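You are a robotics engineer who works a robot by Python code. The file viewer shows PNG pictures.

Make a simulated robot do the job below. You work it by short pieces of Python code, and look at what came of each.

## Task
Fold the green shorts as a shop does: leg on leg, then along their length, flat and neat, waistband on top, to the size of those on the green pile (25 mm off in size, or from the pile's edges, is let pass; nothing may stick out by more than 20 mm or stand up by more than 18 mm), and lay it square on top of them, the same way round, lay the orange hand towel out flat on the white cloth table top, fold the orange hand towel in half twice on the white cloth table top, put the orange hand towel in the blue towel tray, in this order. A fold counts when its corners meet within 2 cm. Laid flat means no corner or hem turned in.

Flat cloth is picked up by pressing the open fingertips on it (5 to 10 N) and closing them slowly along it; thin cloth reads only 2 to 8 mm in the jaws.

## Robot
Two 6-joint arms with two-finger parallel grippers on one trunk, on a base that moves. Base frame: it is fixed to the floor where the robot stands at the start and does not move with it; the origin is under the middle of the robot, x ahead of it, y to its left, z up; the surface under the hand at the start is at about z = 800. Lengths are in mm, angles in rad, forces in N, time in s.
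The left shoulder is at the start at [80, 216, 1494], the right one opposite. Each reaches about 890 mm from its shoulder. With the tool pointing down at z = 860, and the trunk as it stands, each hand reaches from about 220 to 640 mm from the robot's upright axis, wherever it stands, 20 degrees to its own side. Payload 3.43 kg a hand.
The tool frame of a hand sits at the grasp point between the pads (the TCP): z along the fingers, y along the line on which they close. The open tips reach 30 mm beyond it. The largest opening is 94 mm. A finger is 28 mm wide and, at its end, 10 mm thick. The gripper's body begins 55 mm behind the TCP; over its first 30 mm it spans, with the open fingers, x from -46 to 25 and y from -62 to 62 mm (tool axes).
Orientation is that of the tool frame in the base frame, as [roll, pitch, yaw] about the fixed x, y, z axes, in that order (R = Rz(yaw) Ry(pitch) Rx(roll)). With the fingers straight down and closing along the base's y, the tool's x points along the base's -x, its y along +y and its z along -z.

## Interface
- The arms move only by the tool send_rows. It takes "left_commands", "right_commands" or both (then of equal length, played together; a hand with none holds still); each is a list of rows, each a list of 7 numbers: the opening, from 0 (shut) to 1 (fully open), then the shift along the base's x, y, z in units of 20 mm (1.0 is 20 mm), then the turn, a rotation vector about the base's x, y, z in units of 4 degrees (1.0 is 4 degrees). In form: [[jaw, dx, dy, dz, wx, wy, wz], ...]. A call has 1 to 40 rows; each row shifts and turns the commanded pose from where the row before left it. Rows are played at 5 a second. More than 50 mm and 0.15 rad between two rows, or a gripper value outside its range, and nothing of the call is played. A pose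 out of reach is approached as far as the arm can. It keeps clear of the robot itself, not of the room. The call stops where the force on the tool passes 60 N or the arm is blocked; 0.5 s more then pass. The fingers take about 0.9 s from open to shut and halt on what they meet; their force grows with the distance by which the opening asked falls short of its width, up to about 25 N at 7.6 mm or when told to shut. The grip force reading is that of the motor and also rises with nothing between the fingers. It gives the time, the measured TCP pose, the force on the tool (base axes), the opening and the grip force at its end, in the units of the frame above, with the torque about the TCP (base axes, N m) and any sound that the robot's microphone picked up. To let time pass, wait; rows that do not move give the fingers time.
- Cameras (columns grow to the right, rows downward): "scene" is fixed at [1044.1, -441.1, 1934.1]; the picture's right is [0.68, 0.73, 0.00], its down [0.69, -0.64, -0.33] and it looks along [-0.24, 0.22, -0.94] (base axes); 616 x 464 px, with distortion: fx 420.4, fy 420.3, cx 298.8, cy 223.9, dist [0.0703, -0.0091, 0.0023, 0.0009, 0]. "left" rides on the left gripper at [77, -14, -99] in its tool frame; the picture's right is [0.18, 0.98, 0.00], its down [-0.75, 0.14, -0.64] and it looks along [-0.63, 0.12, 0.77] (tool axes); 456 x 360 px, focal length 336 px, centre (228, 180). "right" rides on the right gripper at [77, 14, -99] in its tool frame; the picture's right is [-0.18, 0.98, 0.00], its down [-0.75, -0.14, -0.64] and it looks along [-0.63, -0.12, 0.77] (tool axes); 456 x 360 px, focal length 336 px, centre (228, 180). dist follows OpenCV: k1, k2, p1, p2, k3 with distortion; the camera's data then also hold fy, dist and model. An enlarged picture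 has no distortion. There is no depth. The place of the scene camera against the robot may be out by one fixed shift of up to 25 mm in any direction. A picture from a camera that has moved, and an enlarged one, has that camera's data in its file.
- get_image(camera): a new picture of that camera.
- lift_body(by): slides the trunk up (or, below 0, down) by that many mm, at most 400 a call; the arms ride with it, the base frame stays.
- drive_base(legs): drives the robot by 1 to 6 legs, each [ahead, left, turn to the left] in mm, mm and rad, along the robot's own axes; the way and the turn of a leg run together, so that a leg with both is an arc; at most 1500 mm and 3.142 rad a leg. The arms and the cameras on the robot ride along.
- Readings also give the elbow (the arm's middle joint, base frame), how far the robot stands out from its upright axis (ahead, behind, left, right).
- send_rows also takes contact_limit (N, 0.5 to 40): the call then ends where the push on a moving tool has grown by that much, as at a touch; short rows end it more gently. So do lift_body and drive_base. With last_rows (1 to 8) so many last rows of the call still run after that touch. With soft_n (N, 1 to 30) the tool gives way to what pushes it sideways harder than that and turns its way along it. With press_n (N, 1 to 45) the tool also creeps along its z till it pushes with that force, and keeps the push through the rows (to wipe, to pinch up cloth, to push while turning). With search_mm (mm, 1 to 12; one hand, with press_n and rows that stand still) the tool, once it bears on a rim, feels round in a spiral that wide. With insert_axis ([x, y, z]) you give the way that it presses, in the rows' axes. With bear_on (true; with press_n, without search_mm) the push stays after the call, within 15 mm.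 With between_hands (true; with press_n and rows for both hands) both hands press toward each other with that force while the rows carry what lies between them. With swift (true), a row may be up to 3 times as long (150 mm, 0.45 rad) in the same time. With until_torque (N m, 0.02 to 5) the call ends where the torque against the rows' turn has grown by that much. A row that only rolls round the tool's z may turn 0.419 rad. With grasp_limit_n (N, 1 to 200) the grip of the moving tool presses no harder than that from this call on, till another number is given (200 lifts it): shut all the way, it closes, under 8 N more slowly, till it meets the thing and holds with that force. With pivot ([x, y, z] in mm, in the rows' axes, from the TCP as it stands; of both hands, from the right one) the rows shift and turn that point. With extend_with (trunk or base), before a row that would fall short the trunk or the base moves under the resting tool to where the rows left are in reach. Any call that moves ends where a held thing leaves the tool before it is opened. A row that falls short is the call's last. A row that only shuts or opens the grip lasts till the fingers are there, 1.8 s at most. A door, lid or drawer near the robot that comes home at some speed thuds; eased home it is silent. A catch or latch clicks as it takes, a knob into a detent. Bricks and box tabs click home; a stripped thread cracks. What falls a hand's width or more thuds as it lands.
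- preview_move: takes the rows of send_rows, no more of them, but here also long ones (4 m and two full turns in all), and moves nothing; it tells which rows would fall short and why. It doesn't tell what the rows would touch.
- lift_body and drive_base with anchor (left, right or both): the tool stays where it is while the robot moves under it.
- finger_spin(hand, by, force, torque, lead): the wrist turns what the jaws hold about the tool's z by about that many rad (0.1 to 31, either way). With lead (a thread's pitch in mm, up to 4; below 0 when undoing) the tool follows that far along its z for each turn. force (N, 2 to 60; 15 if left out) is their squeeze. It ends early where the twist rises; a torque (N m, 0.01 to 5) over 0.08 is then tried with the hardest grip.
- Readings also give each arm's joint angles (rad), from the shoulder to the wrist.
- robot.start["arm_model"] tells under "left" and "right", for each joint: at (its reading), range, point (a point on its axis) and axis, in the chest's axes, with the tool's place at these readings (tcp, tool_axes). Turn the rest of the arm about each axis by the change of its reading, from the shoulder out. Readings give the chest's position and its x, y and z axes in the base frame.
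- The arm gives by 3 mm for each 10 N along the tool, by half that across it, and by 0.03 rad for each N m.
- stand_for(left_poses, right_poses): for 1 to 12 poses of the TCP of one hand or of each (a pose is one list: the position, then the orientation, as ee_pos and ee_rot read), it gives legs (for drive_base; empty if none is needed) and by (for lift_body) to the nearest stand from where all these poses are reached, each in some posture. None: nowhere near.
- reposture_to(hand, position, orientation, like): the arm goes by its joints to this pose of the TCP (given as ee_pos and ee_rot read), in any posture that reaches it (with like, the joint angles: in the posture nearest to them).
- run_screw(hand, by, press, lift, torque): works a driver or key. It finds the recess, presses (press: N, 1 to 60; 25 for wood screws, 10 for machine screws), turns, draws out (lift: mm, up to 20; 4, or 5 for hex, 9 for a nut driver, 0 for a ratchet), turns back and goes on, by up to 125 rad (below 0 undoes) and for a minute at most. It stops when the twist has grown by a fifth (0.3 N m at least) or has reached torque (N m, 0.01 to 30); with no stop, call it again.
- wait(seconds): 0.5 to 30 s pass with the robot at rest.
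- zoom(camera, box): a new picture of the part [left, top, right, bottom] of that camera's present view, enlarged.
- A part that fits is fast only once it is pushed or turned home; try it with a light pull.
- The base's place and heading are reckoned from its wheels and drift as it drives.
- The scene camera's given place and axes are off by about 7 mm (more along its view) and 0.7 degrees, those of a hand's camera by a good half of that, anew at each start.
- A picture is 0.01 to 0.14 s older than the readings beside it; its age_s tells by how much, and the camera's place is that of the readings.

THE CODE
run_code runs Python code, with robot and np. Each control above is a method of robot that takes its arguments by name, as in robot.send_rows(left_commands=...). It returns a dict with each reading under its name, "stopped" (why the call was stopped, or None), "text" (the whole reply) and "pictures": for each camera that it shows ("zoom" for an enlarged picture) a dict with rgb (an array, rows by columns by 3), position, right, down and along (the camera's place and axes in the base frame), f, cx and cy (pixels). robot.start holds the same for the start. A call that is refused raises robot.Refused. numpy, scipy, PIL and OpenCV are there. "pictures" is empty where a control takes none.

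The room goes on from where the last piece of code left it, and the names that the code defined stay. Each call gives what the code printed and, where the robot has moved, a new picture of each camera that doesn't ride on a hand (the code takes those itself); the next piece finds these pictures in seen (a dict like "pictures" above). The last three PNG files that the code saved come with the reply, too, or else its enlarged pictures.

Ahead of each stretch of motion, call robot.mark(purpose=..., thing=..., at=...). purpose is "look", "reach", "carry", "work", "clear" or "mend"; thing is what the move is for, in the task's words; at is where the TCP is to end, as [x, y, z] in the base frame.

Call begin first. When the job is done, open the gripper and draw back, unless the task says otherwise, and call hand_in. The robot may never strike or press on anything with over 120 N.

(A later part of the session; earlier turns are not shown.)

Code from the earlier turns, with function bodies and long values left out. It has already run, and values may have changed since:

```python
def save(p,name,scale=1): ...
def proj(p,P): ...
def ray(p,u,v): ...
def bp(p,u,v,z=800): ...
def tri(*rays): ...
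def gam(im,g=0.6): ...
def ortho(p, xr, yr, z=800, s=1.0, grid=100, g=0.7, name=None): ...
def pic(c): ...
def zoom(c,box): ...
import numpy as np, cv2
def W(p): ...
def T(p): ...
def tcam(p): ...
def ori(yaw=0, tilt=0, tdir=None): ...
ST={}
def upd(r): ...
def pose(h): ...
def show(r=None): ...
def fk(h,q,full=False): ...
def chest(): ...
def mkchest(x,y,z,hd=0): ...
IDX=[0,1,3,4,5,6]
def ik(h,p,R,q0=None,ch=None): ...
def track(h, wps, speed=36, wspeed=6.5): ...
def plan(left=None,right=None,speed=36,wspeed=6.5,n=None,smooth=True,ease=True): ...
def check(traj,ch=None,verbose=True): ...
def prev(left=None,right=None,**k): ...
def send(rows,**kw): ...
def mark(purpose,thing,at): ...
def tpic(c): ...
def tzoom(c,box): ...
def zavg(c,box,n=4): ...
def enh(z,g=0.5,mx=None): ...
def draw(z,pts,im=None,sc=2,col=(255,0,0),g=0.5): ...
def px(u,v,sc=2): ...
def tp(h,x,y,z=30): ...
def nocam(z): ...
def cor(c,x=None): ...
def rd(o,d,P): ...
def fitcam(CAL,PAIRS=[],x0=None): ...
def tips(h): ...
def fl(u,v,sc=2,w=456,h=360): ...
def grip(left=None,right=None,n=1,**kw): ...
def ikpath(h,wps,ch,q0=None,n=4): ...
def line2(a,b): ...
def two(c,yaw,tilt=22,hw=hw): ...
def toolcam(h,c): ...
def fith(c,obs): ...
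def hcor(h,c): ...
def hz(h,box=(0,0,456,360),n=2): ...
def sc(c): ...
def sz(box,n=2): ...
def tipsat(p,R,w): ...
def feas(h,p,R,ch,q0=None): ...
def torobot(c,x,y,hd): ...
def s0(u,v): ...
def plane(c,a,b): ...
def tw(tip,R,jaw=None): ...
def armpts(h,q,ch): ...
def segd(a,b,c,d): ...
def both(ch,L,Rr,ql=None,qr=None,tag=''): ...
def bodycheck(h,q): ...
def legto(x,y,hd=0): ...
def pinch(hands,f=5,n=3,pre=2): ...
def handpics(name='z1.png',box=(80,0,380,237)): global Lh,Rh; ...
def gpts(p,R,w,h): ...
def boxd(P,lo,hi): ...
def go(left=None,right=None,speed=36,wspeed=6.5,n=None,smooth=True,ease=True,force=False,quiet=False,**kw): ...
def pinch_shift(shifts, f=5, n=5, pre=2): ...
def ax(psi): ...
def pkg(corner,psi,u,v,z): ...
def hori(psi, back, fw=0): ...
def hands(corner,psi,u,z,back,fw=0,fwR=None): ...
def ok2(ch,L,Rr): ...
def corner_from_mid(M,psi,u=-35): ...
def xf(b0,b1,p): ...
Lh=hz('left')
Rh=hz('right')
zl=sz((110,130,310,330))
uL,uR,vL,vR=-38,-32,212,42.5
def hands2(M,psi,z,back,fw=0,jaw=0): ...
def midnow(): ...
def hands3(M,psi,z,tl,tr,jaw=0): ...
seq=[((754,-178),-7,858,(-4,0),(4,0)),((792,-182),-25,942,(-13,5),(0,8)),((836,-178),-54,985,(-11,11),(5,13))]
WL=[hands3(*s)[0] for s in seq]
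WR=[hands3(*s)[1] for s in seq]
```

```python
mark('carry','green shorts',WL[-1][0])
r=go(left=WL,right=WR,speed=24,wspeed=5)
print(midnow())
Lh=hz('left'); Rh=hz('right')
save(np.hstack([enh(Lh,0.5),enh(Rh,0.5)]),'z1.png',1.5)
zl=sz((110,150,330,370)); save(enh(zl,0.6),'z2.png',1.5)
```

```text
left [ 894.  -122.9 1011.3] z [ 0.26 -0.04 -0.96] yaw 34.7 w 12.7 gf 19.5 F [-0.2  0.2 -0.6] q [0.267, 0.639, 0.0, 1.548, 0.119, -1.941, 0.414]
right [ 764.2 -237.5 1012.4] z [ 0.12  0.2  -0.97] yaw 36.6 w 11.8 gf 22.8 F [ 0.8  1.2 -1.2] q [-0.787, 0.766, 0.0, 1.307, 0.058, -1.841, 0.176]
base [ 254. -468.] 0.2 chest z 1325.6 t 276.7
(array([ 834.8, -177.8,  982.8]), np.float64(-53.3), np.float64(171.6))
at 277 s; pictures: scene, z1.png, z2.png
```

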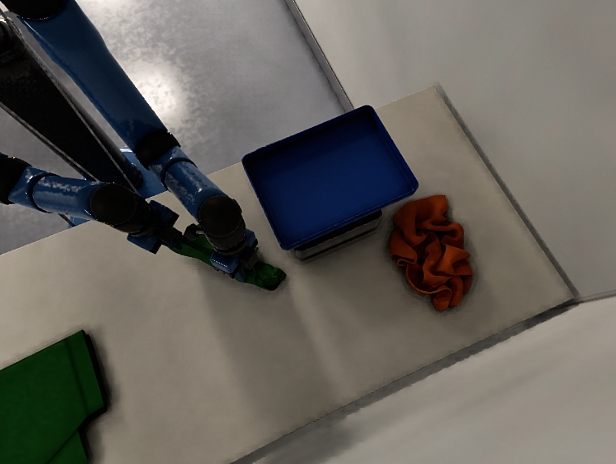

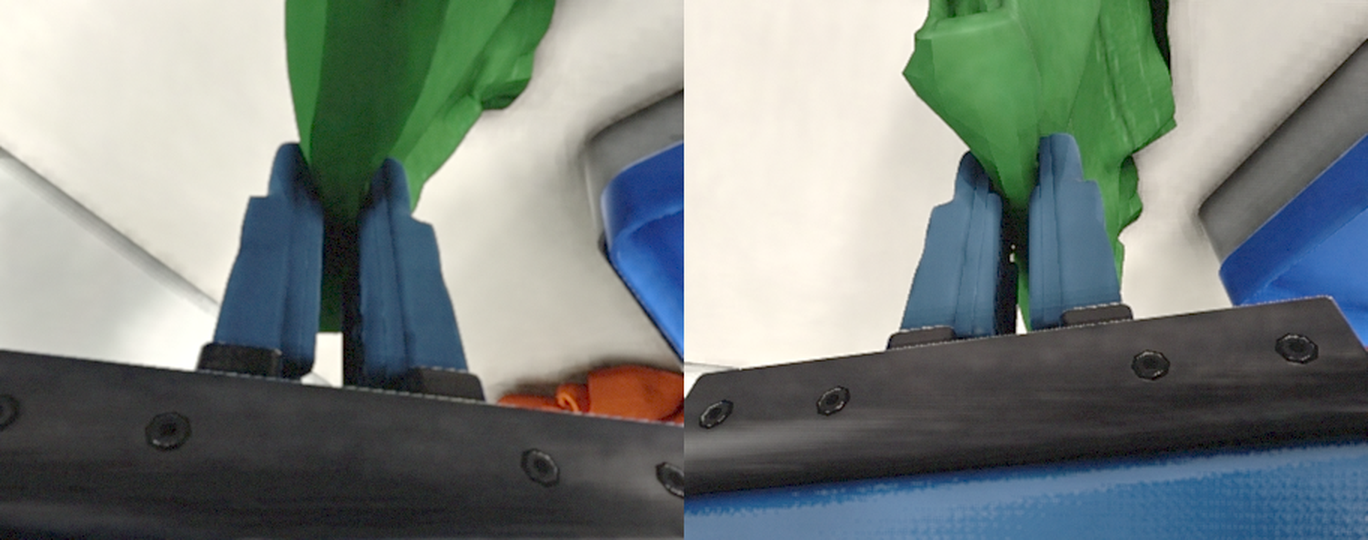

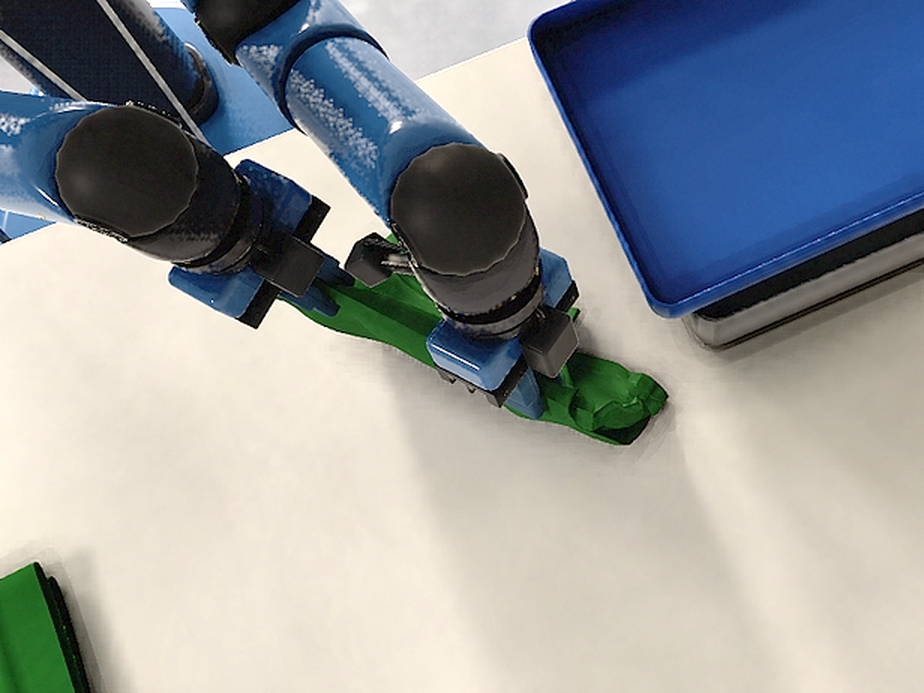

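```python
zl=sz((220,235,300,305),3); save(enh(zl,0.55),'z2.png',1.5)
Rh=hz('right',(140,0,380,200),3); save(enh(Rh,0.45),'z1.png',2)
```

```text
at 277 s; pictures: z2.png, z1.png
```

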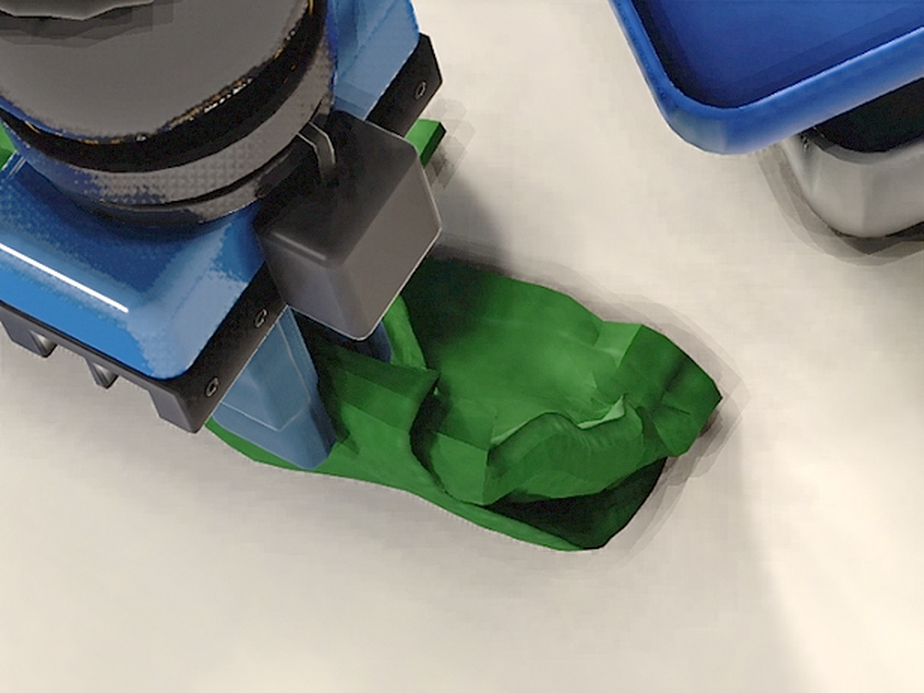

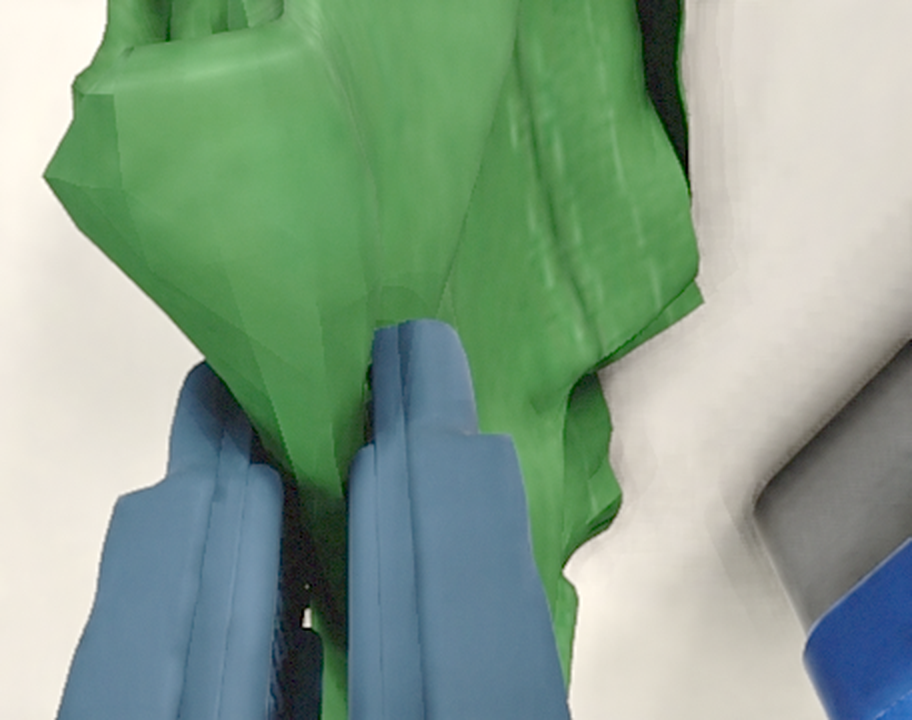

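```python
mark('carry','green shorts',[1035,-632,1011])
r=upd(robot.drive_base(legs=[legto(305,-582,-31.0)])); show(r)
print(midnow())
Lh=hz('left'); Rh=hz('right')
save(np.hstack([enh(Lh,0.5),enh(Rh,0.5)]),'z1.png',1.5)
zl=sz((0,264,200,464)); save(enh(zl,0.6),'z2.png',1.5)
```

```text
left [1032.2 -631.5 1012.4] z [ 0.2  -0.18 -0.96] yaw 2.8 w 12.1 gf 18.5 F [-0.3  0.2  0. ] q [0.269, 0.637, 0.0, 1.548, 0.119, -1.941, 0.414]
right [ 862.5 -657.  1011.7] z [ 0.21  0.11 -0.97] yaw 4.9 w 8.6 gf 14.5 F [ 1.6  0.6 -0.4] q [-0.787, 0.766, 0.0, 1.307, 0.058, -1.841, 0.175]
base [ 306. -593.] -31.9 chest z 1325.9 t 278.8
(array([ 953.4, -645.3,  983. ]), np.float64(-86.3), np.float64(170.2))
at 279 s; pictures: scene, z1.png, z2.png
```

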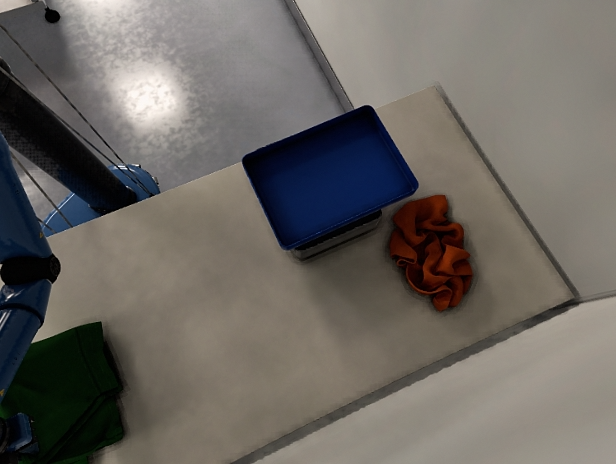

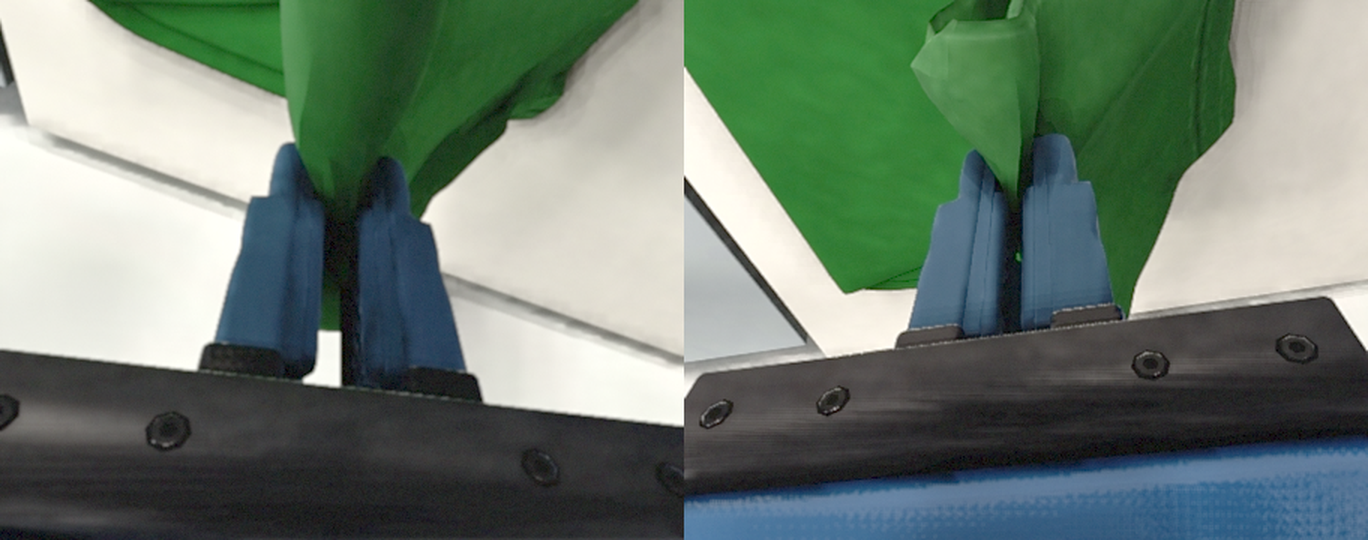

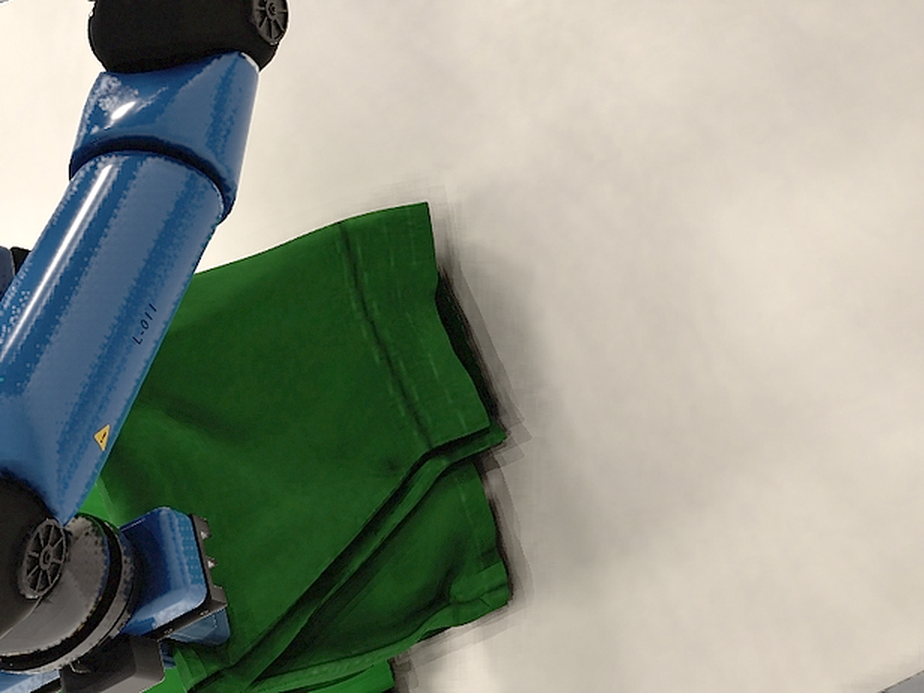

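```python
ortho(dict(zl,rgb=enh(zl,0.6)),(780,1150),(-850,-450),825,2.0,grid=50,g=1,name='o.png')
ch=chest()
for cz in (1326,1290):
  ch=mkchest(306,-593,cz,-31.9)
  for M,z_,tl,tr in (((959,-720),900,(0,12),(10,8)),((959,-762),852,(5,12),(20,5)),((959,-762),852,(15,15),(25,5)),((959,-762),852,(20,20),(30,5))):
    a,b=hands3(M,-88,z_,tl,tr); both(ch,a[:2],b[:2],ST['left_joint angles'],ST['right_joint angles'],tag=f'{cz} {M} {tl}')
```

```text
1326 (959, -720) (0, 12) L 0 [ 0.08  0.68  1.19 -0.1  -1.7   0.49] R 0 [-0.64  0.73  1.1   0.17 -1.69  0.08] gap 109 elbow z 1069 1082
1326 (959, -762) (5, 12) L 0 [-0.01  0.79  0.84 -0.19 -1.51  0.61] R 0 [-0.51  0.77  0.85  0.35 -1.56 -0.08] gap 131 elbow z 1098 1093
1326 (959, -762) (15, 15) L 0 [-0.07  0.88  0.64 -0.36 -1.48  0.69] R 0 [-0.47  0.79  0.79  0.44 -1.55 -0.12] gap 116 elbow z 1124 1098
1326 (959, -762) (20, 20) L 0 [-0.11  0.88  0.61 -0.48 -1.46  0.75] R 0 [-0.44  0.81  0.72  0.53 -1.53 -0.17] gap 105 elbow z 1123 1105
1290 (959, -720) (0, 12) L 0 [ 0.08  0.71  1.26 -0.1  -1.79  0.48] R 0 [-0.64  0.76  1.17  0.17 -1.78  0.1 ] gap 106 elbow z 1040 1052
1290 (959, -762) (5, 12) L 0 [-0.01  0.79  0.95 -0.19 -1.62  0.58] R 0 [-0.51  0.77  0.96  0.36 -1.67 -0.04] gap 128 elbow z 1063 1057
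1290 (959, -762) (15, 15) L 0 [-0.07  0.86  0.79 -0.36 -1.61  0.64] R 0 [-0.47  0.78  0.92  0.44 -1.66 -0.07] gap 111 elbow z 1082 1060
1290 (959, -762) (20, 20) L 0 [-0.11  0.85  0.78 -0.47 -1.59  0.69] R 0 [-0.44  0.8   0.86  0.53 -1.65 -0.1 ] gap 101 elbow z 1079 1064
at 279 s; pictures: o.png
```

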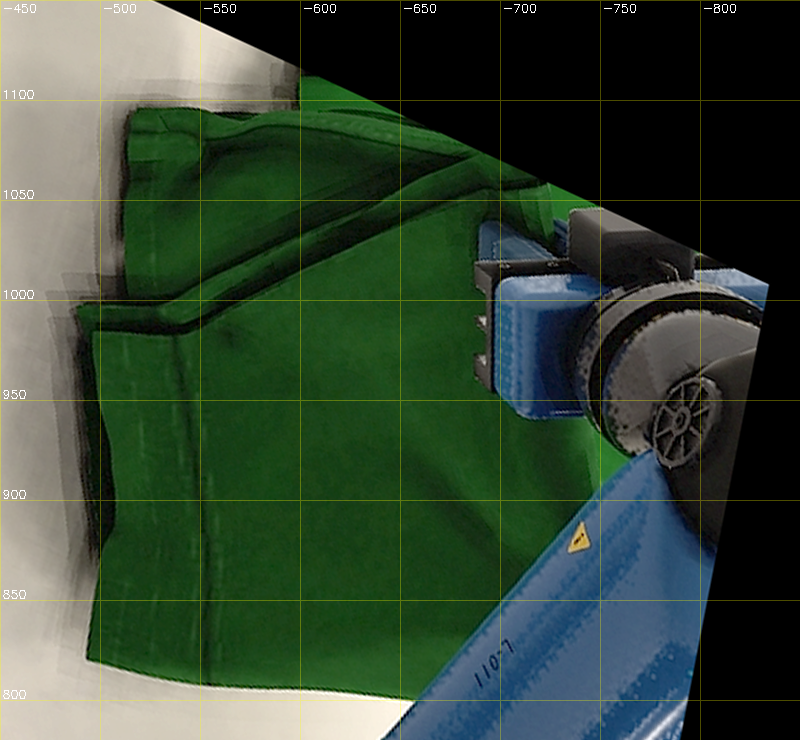

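```python
seq=[((958,-700),-87.5,945,(-3,11),(8,9)),((962,-745),-88,880,(6,11),(12,5))]
WL=[hands3(*s)[0] for s in seq]; WR=[hands3(*s)[1] for s in seq]
mark('carry','green shorts',WL[-1][0])
r=go(left=WL,right=WR,speed=18,wspeed=5)
print(midnow())
Lh=hz('left'); Rh=hz('right')
save(np.hstack([enh(Lh,0.5),enh(Rh,0.5)]),'z1.png',1.5)
zl=sz((0,300,164,464)); save(enh(zl,0.6),'z2.png',1.5)
ortho(dict(zl,rgb=enh(zl,0.6)),(780,1150),(-850,-450),838,2.0,grid=50,g=1,name='o.png')
```

```text
left [1041.8 -742.2  908.8] z [ 0.19  0.11 -0.98] yaw 2.6 w 12.0 gf 18.4 F [-0.4 -0.1 -0.6] q [0.002, 0.806, 0.0, 0.899, -0.194, -1.604, 0.574]
right [ 874.2 -758.7  909. ] z [ 0.08  0.21 -0.97] yaw 2.6 w 8.6 gf 14.0 F [ 0.5  0.6 -0.6] q [-0.574, 0.771, 0.0, 0.969, 0.215, -1.653, 0.007]
base [ 306. -593.] -31.9 chest z 1326.2 t 282.2
(array([ 962. , -745.6,  879.7]), np.float64(-87.6), np.float64(171.3))
at 282 s; pictures: scene, z1.png, z2.png, o.png
```

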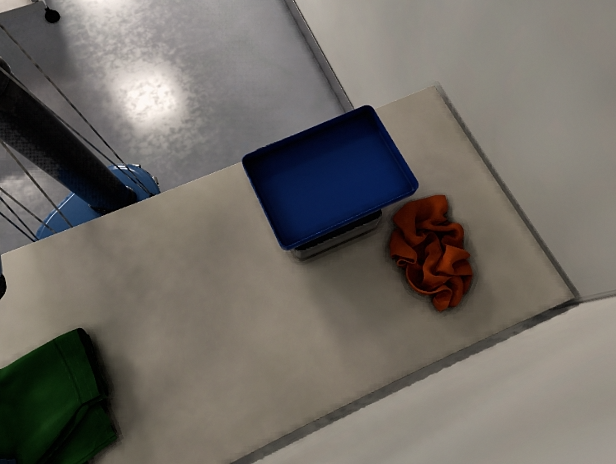

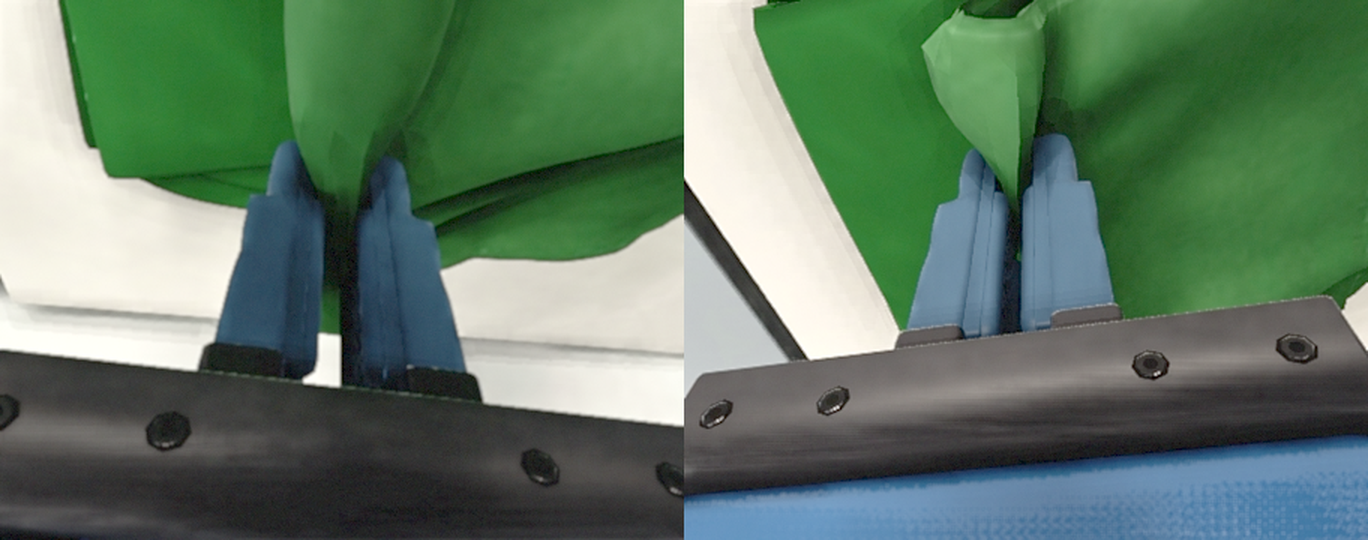

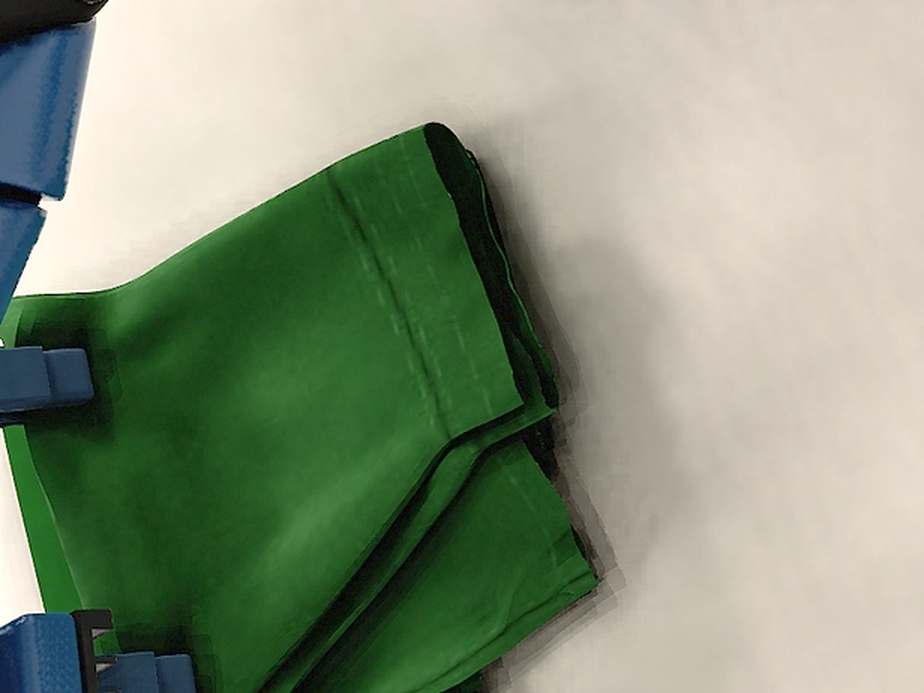

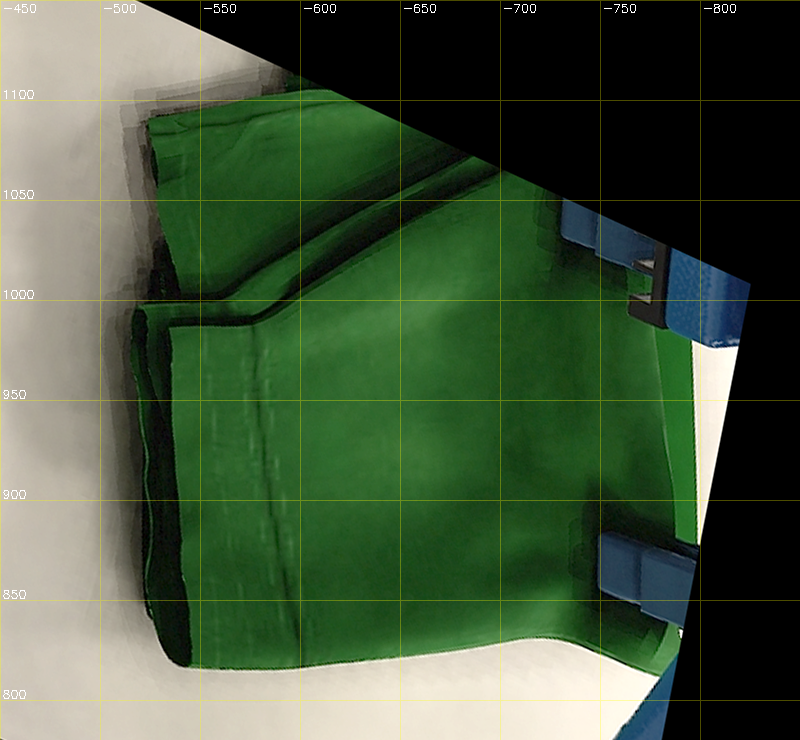

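```python
seq=[((965,-778),-88,862,(8,14),(14,4)),((967,-799),-88,846,(8,16),(14,3))]
WL=[hands3(*s)[0] for s in seq]; WR=[hands3(*s)[1] for s in seq]
prev(left=WL,right=WR,speed=12)
mark('carry','green shorts',WL[-1][0])
r=go(left=WL,right=WR,speed=12,wspeed=5)
print(midnow())
Lh=hz('left'); Rh=hz('right')
save(np.hstack([enh(Lh,0.5),enh(Rh,0.5)]),'z1.png',1.5)
zl=sz((0,300,164,464)); save(enh(zl,0.6),'z2.png',1.5)
ortho(dict(zl,rgb=enh(zl,0.6)),(780,1150),(-850,-450),836,2.0,grid=50,g=1,name='o.png')
```

```text
left n 7 maxerr 0.0 at 7 qend [-0.09  1.01  0.    0.38 -0.29 -1.27  0.76] maxdq 0.1
right n 7 maxerr 0.0 at 0 qend [-0.47  0.87  0.    0.67  0.25 -1.52 -0.13] maxdq 0.06
7 rows; every row is in reach
left [1043.2 -792.7  880.1] z [ 0.25  0.15 -0.96] yaw 4.2 w 12.2 gf 19.3 F [12.4 -1.   1.2] q [-0.086, 1.002, 0.0, 0.41, -0.281, -1.311, 0.757]
right [ 878.5 -809.4  876.5] z [ 0.07  0.24 -0.97] yaw 2.7 w 9.0 gf 25.5 F [-12.5   5.2   6.2] q [-0.475, 0.817, 0.0, 0.775, 0.251, -1.543, -0.12]
base [ 306. -593.] -31.9 chest z 1326.1 t 284.3
(array([ 965.6, -795.2,  849.4]), np.float64(-87.4), np.float64(170.6))
at 284 s; pictures: scene, z1.png, z2.png, o.png
```

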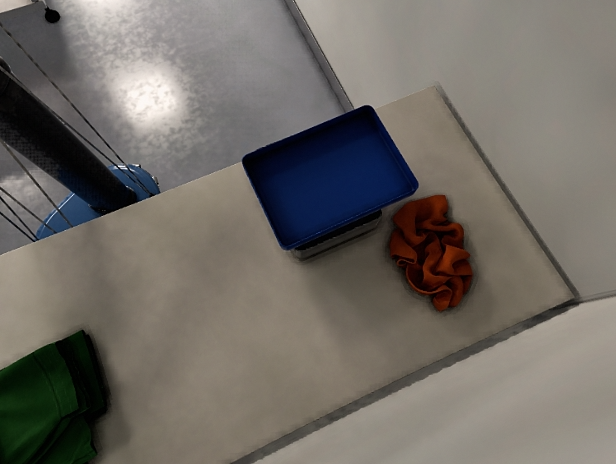

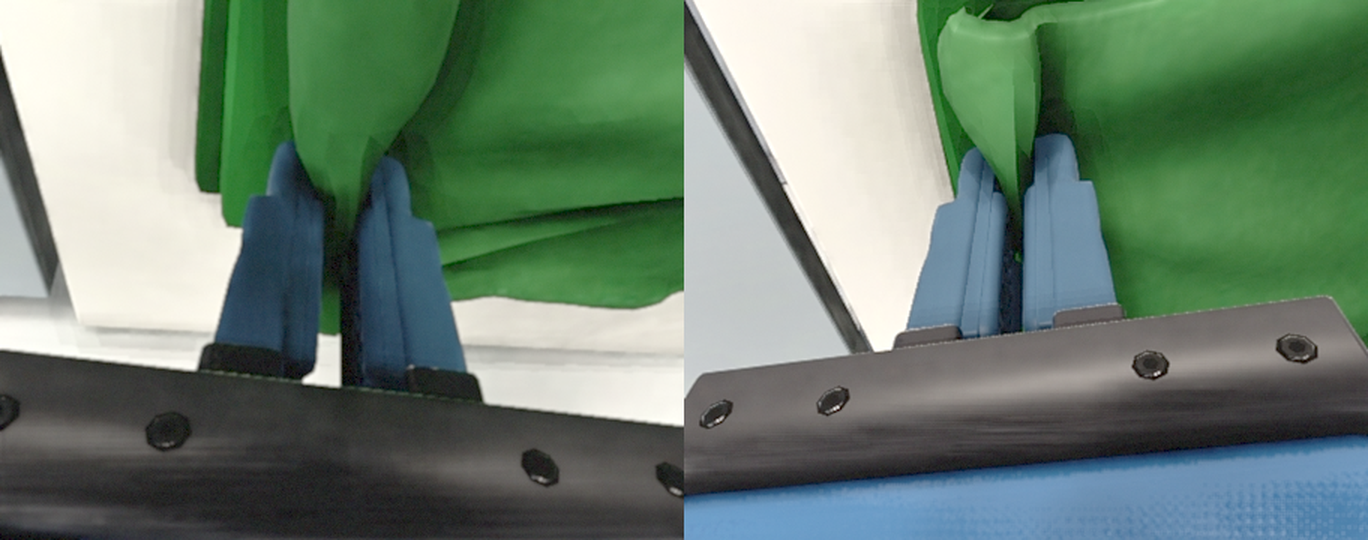

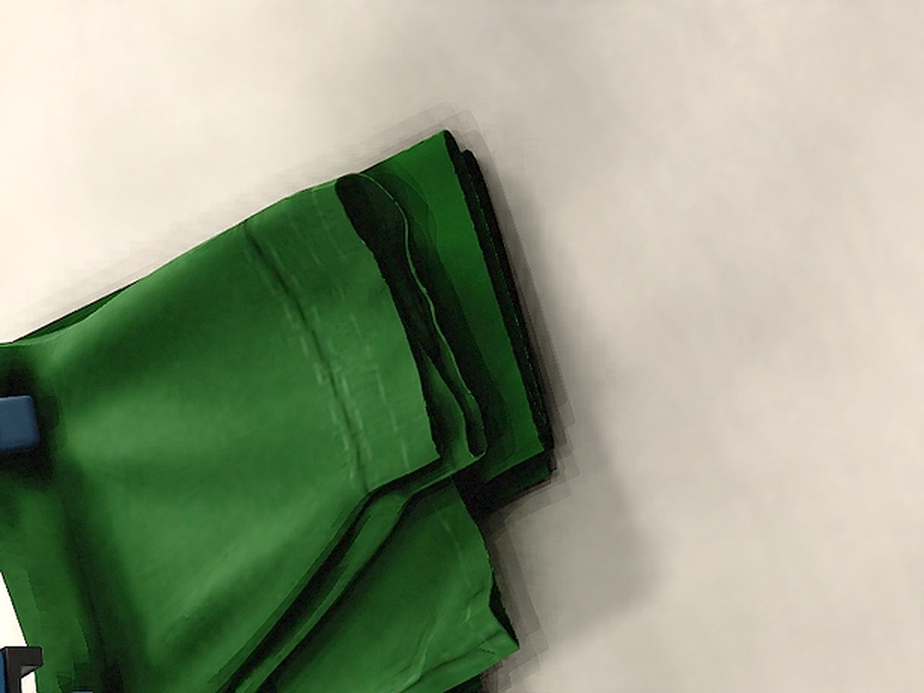

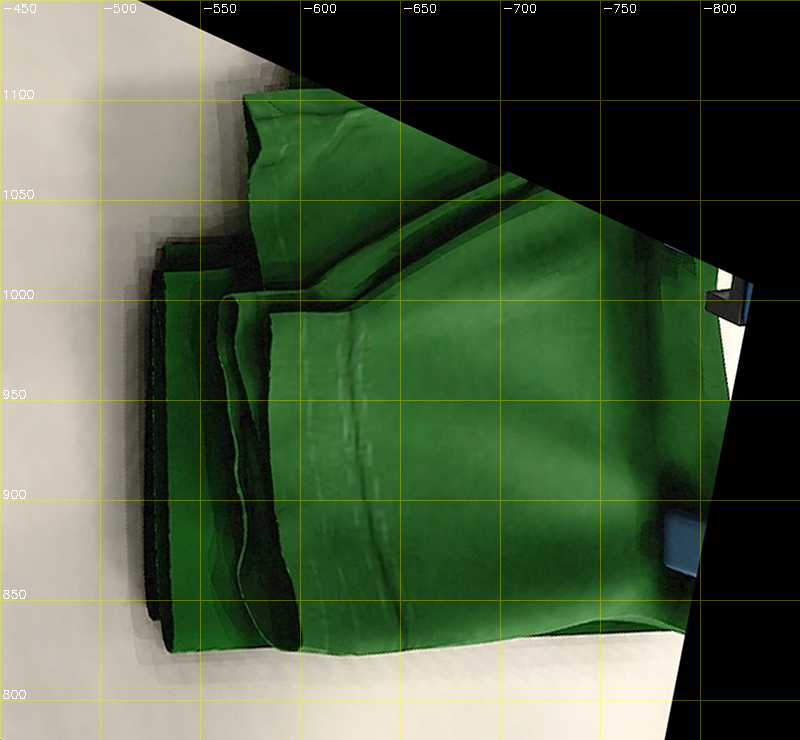

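```python
seq=[((968,-811),-88,846,(3,15),(10,13))]
WL=[hands3(*s)[0] for s in seq]; WR=[hands3(*s)[1] for s in seq]
prev(left=WL,right=WR,speed=10,wspeed=4)
mark('carry','green shorts',WL[-1][0])
r=go(left=WL,right=WR,speed=10,wspeed=4)
print(midnow())
Lh=hz('left'); Rh=hz('right')
save(np.hstack([enh(Lh,0.5),enh(Rh,0.5)]),'z1.png',1.5)
zl=sz((0,300,164,464))
ortho(dict(zl,rgb=enh(zl,0.6)),(780,1150),(-850,-450),836,2.0,grid=50,g=1,name='o.png')
```

```text
left n 4 maxerr 0.0 at 2 qend [-0.08  0.98  0.    0.45 -0.21 -1.26  0.72] maxdq 0.02
right n 4 maxerr 0.0 at 4 qend [-0.47  0.68  0.    1.01  0.2  -1.49 -0.12] maxdq 0.09
4 rows; every row is in reach
left [1043.5 -810.7  874.7] z [ 0.28  0.06 -0.96] yaw 1.5 w 12.6 gf 19.2 F [-0.9  3.5  6.8] q [-0.089, 0.949, 0.0, 0.499, -0.229, -1.262, 0.714]
right [ 877.7 -823.9  877.1] z [ 0.19  0.18 -0.97] yaw 2.7 w 8.8 gf 25.4 F [0.3 4.  5.8] q [-0.468, 0.71, 0.0, 0.974, 0.202, -1.511, -0.113]
base [ 306. -593.] -31.9 chest z 1326.9 t 285.5
(array([ 967.6, -813.7,  847.1]), np.float64(-88.8), np.float64(169.0))
at 286 s; pictures: scene, z1.png, o.png
```

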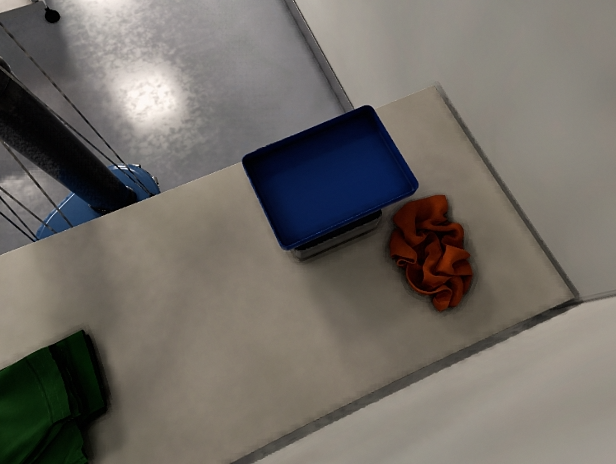

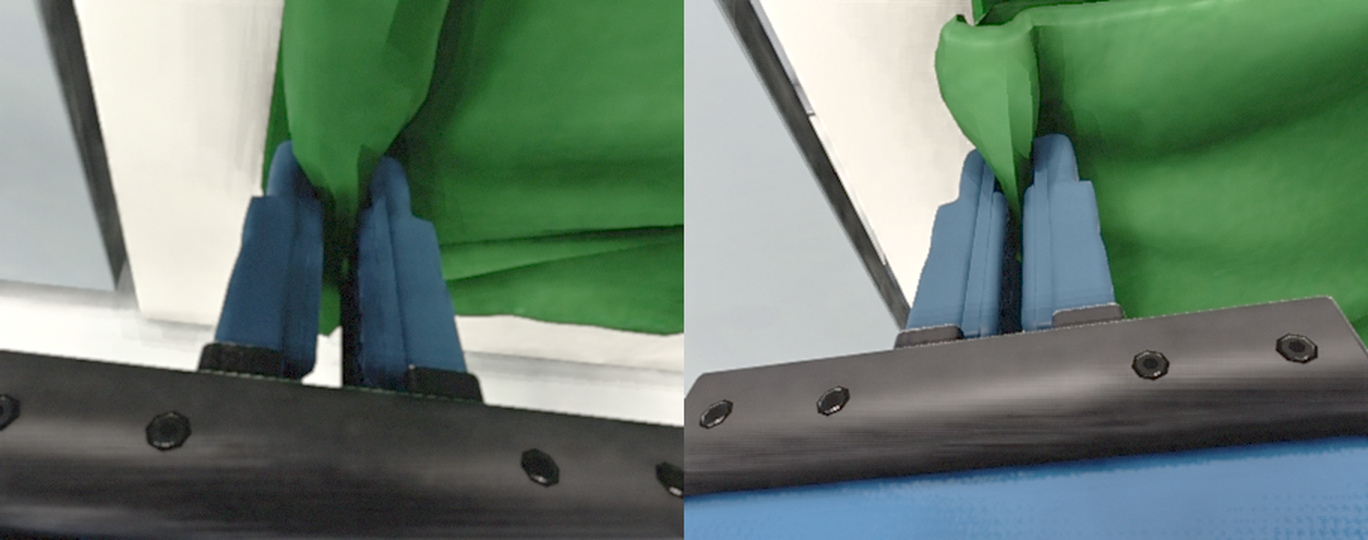

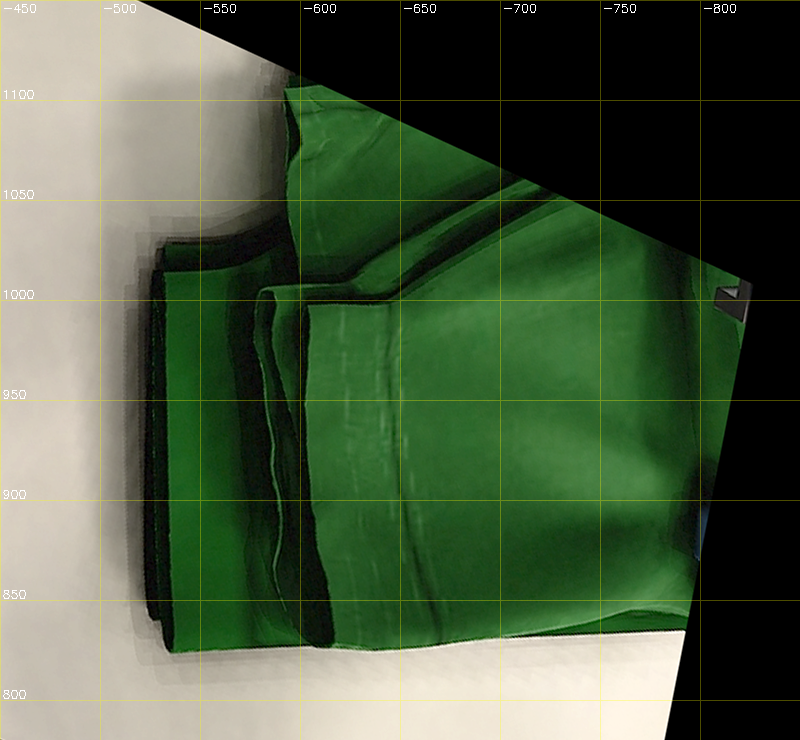

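```python
pl,Rl_=pose('left'); pr,Rr_=pose('right')
mark('clear','green shorts',pl+np.array([-25,15,85]))
r=go(left=[(pl+np.array([0,0,4.]),Rl_,0.5)],right=[(pr+np.array([0,0,4.]),Rr_,0.5)],n=4,quiet=True)
r=go(left=[(pl+np.array([-2,0,45.]),Rl_,0.5),(pl+np.array([-15,20,90.]),Rl_,0.5)],right=[(pr+np.array([-6,0,45.]),Rr_,0.5),(pr+np.array([-60,10,95.]),Rr_,0.5)],speed=24)
Lh=hz('left'); Rh=hz('right')
save(np.hstack([enh(Lh,0.5),enh(Rh,0.5)]),'z1.png',1.5)
zl=sz((0,300,164,464)); save(enh(zl,0.6),'z2.png',1.5)
ortho(dict(zl,rgb=enh(zl,0.6)),(780,1150),(-850,-450),842,2.0,grid=50,g=1,name='o.png')
```

```text
left [1026.1 -790.4  963.2] z [ 0.29  0.05 -0.96] yaw 1.5 w 46.5 gf 0.1 F [-0.5 -0.4 -0.5] q [-0.079, 0.796, 0.0, 1.086, -0.215, -1.676, 0.613]
right [ 816.7 -813.1  972. ] z [ 0.19  0.18 -0.97] yaw 2.8 w 47.1 gf 0.0 F [-0.2 -0.2 -0.3] q [-0.485, 0.574, 0.0, 1.524, 0.201, -1.911, -0.017]
base [ 306. -593.] -31.9 chest z 1325.5 t 294.1
at 294 s; pictures: scene, z1.png, z2.png, o.png
```

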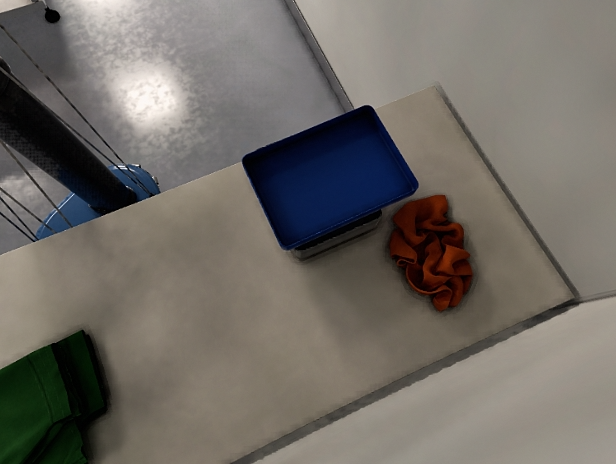

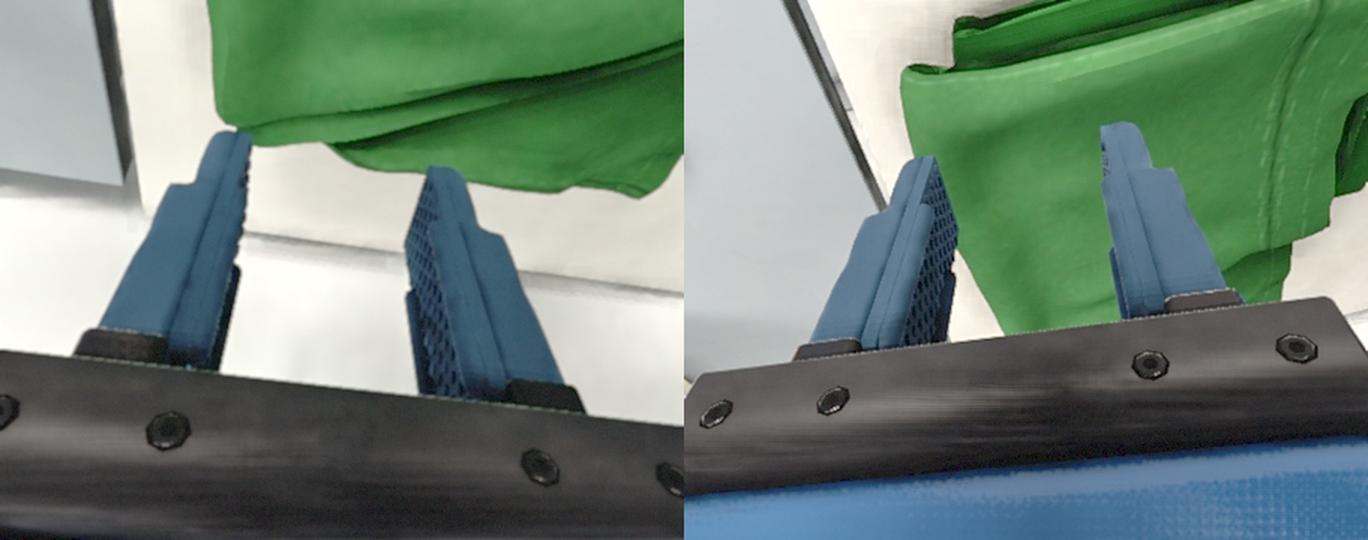

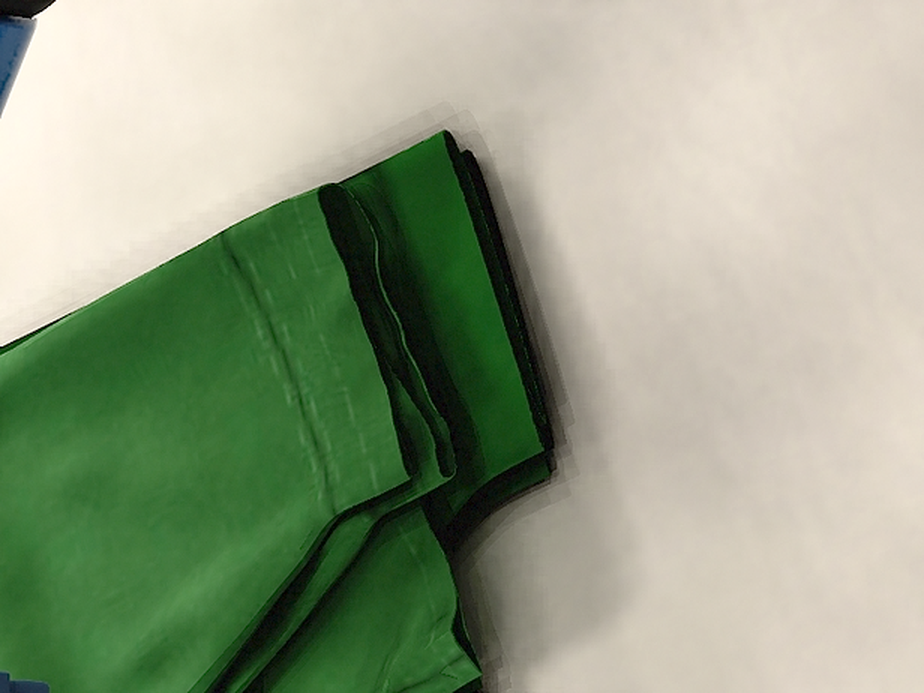

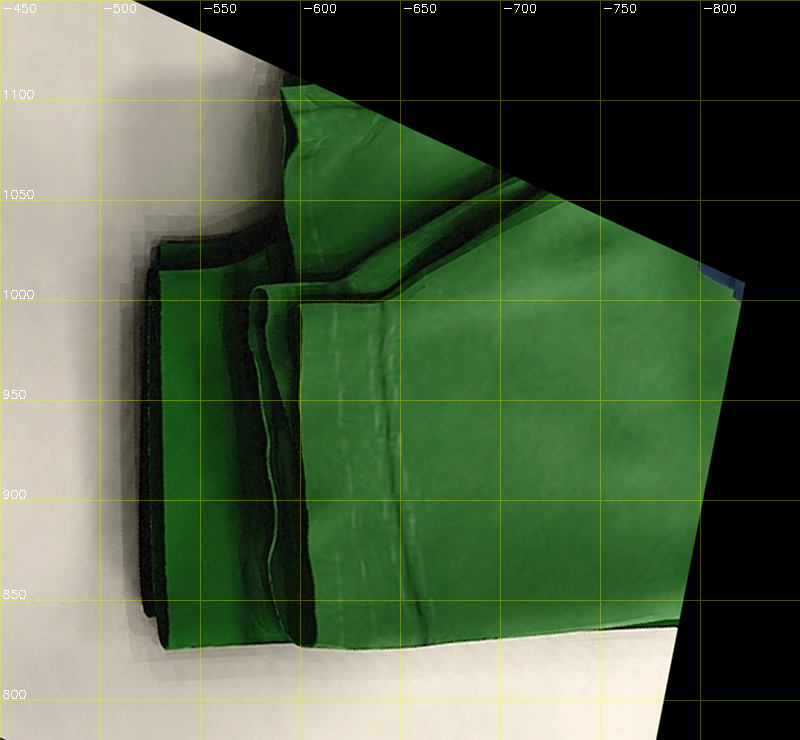

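```python
RB=ori(2,9,-88)
gB=tw([918,-597,842],RB,0.56)
hov=tw([918,-594,880],ori(2,10,-50),0.56)
for w in (hov,gB):
    e,q=feas('left',w[0],w[1],chest(),ST['left_joint angles']); print(round(e,1),q[IDX].round(2))
mark('reach','green shorts (waistband)',hov[0])
r=go(left=[tw([975,-690,925],ori(2,14,-15),0.56),hov],speed=32)
Lh=hz('left')
a=draw(dict(Lh,rgb=enh(Lh,0.5)),tipsat(gB[0],RB,52)); save(np.array(a),'z1.png',1)
print(np.round(tipsat(gB[0],RB,52)))
```

```text
0.0 [ 0.28  0.26  1.84  0.1  -1.95  0.36]
0.0 [ 0.3   0.28  1.68  0.16 -1.91  0.35]
left [ 915.  -590.7  911.7] z [ 0.11 -0.13 -0.98] yaw 1.5 w 53.0 gf 0.2 F [-0.5 -0.6 -0.3] q [0.274, 0.26, 0.0, 1.84, 0.101, -1.95, 0.363]
right [ 816.7 -813.7  971.8] z [ 0.19  0.18 -0.97] yaw 2.8 w 47.1 gf 0.0 F [-0.3 -0.   1. ] q [-0.483, 0.576, 0.0, 1.522, 0.202, -1.911, -0.019]
base [ 306. -593.] -31.9 chest z 1325.5 t 296.5
[[ 933. -622.  846.]
 [ 933. -634.  848.]
 [ 905. -623.  846.]
 [ 905. -635.  848.]
 [ 931. -571.  838.]
 [ 931. -559.  836.]
 [ 903. -572.  838.]
 [ 903. -560.  836.]]
at 297 s; pictures: scene, z1.png
```

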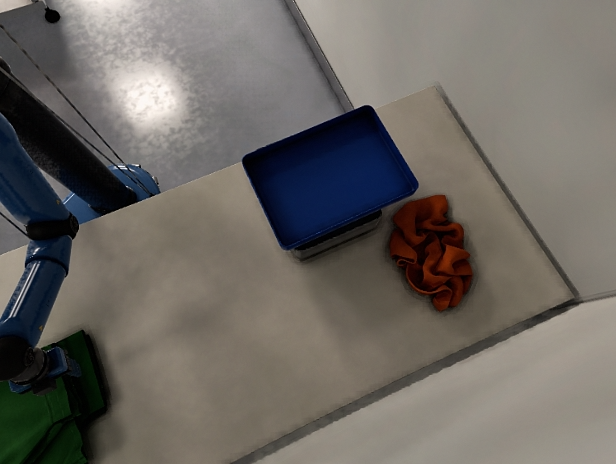

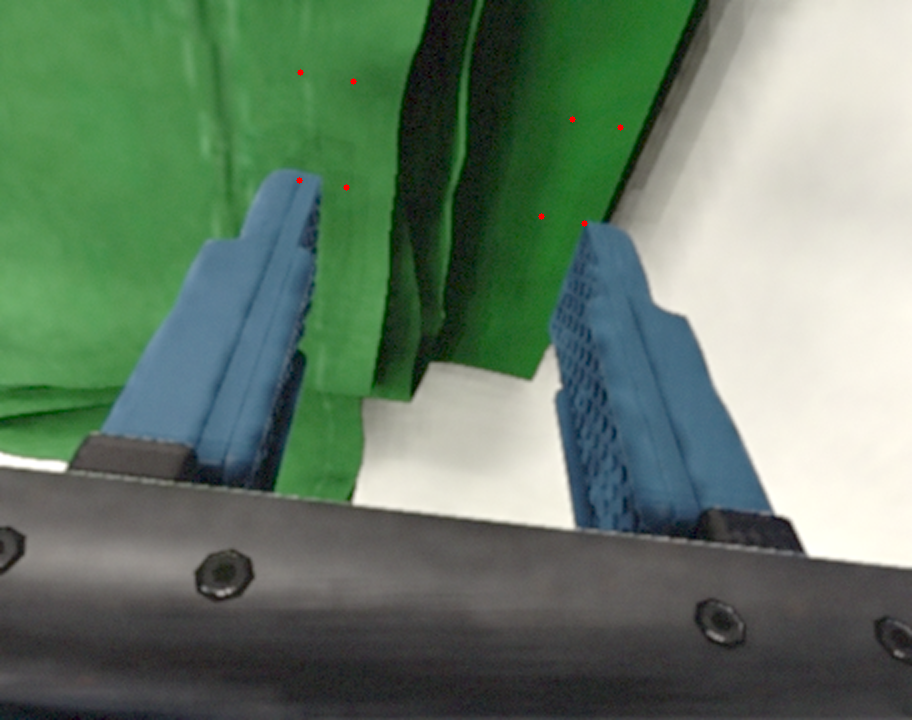

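```python
f2=lambda u,v,h_: bp(Lh,u/2,v/2,h_).round(1)
print('pile edge',f2(693,2,831),f2(610,205,831),f2(531,379,831))
print('L4',f2(472,30,841),f2(463,165,841),f2(445,300,841),f2(413,400,841))
for h_ in (846,856): print('L1',f2(430,2,h_),f2(398,140,h_),f2(385,320,h_),f2(374,394,h_))
print('hem',f2(362,400,838),f2(352,498,838))
```

```text
pile edge [ 874.4 -554.6  831. ] [ 926.5 -553.2  831. ] [ 999.2 -553.8  831. ]
L4 [ 888.9 -599.3  841. ] [ 920.9 -594.2  841. ] [ 965.8 -589.8  841. ] [1014.2 -591.6  841. ]
L1 [ 884.1 -608.8  846. ] [ 916.3 -610.7  846. ] [ 975.4 -605.9  846. ] [1010.5 -605.   846. ]
L1 [ 880.7 -607.5  856. ] [ 910.7 -609.4  856. ] [ 965.9 -604.9  856. ] [ 998.6 -604.   856. ]
hem [1025.  -609.7  838. ] [1091.6 -606.7  838. ]
at 297 s; pictures: none, as the robot has not moved
```

```python
zl=sz((10,330,110,430),3)
a=draw(dict(zl,rgb=enh(zl,0.55)),tips('left')); save(np.array(a),'z2.png',1)
print(np.round(tips('left')), zl['rgb'].shape, np.round(proj(zl,np.array(tips('left')))*2))
```

```text
[[ 933. -624.  888.]
 [ 933. -633.  889.]
 [ 905. -625.  885.]
 [ 906. -634.  886.]
 [ 932. -564.  880.]
 [ 931. -555.  878.]
 [ 904. -565.  876.]
 [ 904. -556.  875.]] (462, 616, 3) [[458. 567.]
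 [419. 584.]
 [433. 458.]
 [394. 475.]
 [718. 449.]
 [755. 432.]
 [690. 343.]
 [727. 327.]]
at 297 s; pictures: z2.png
```

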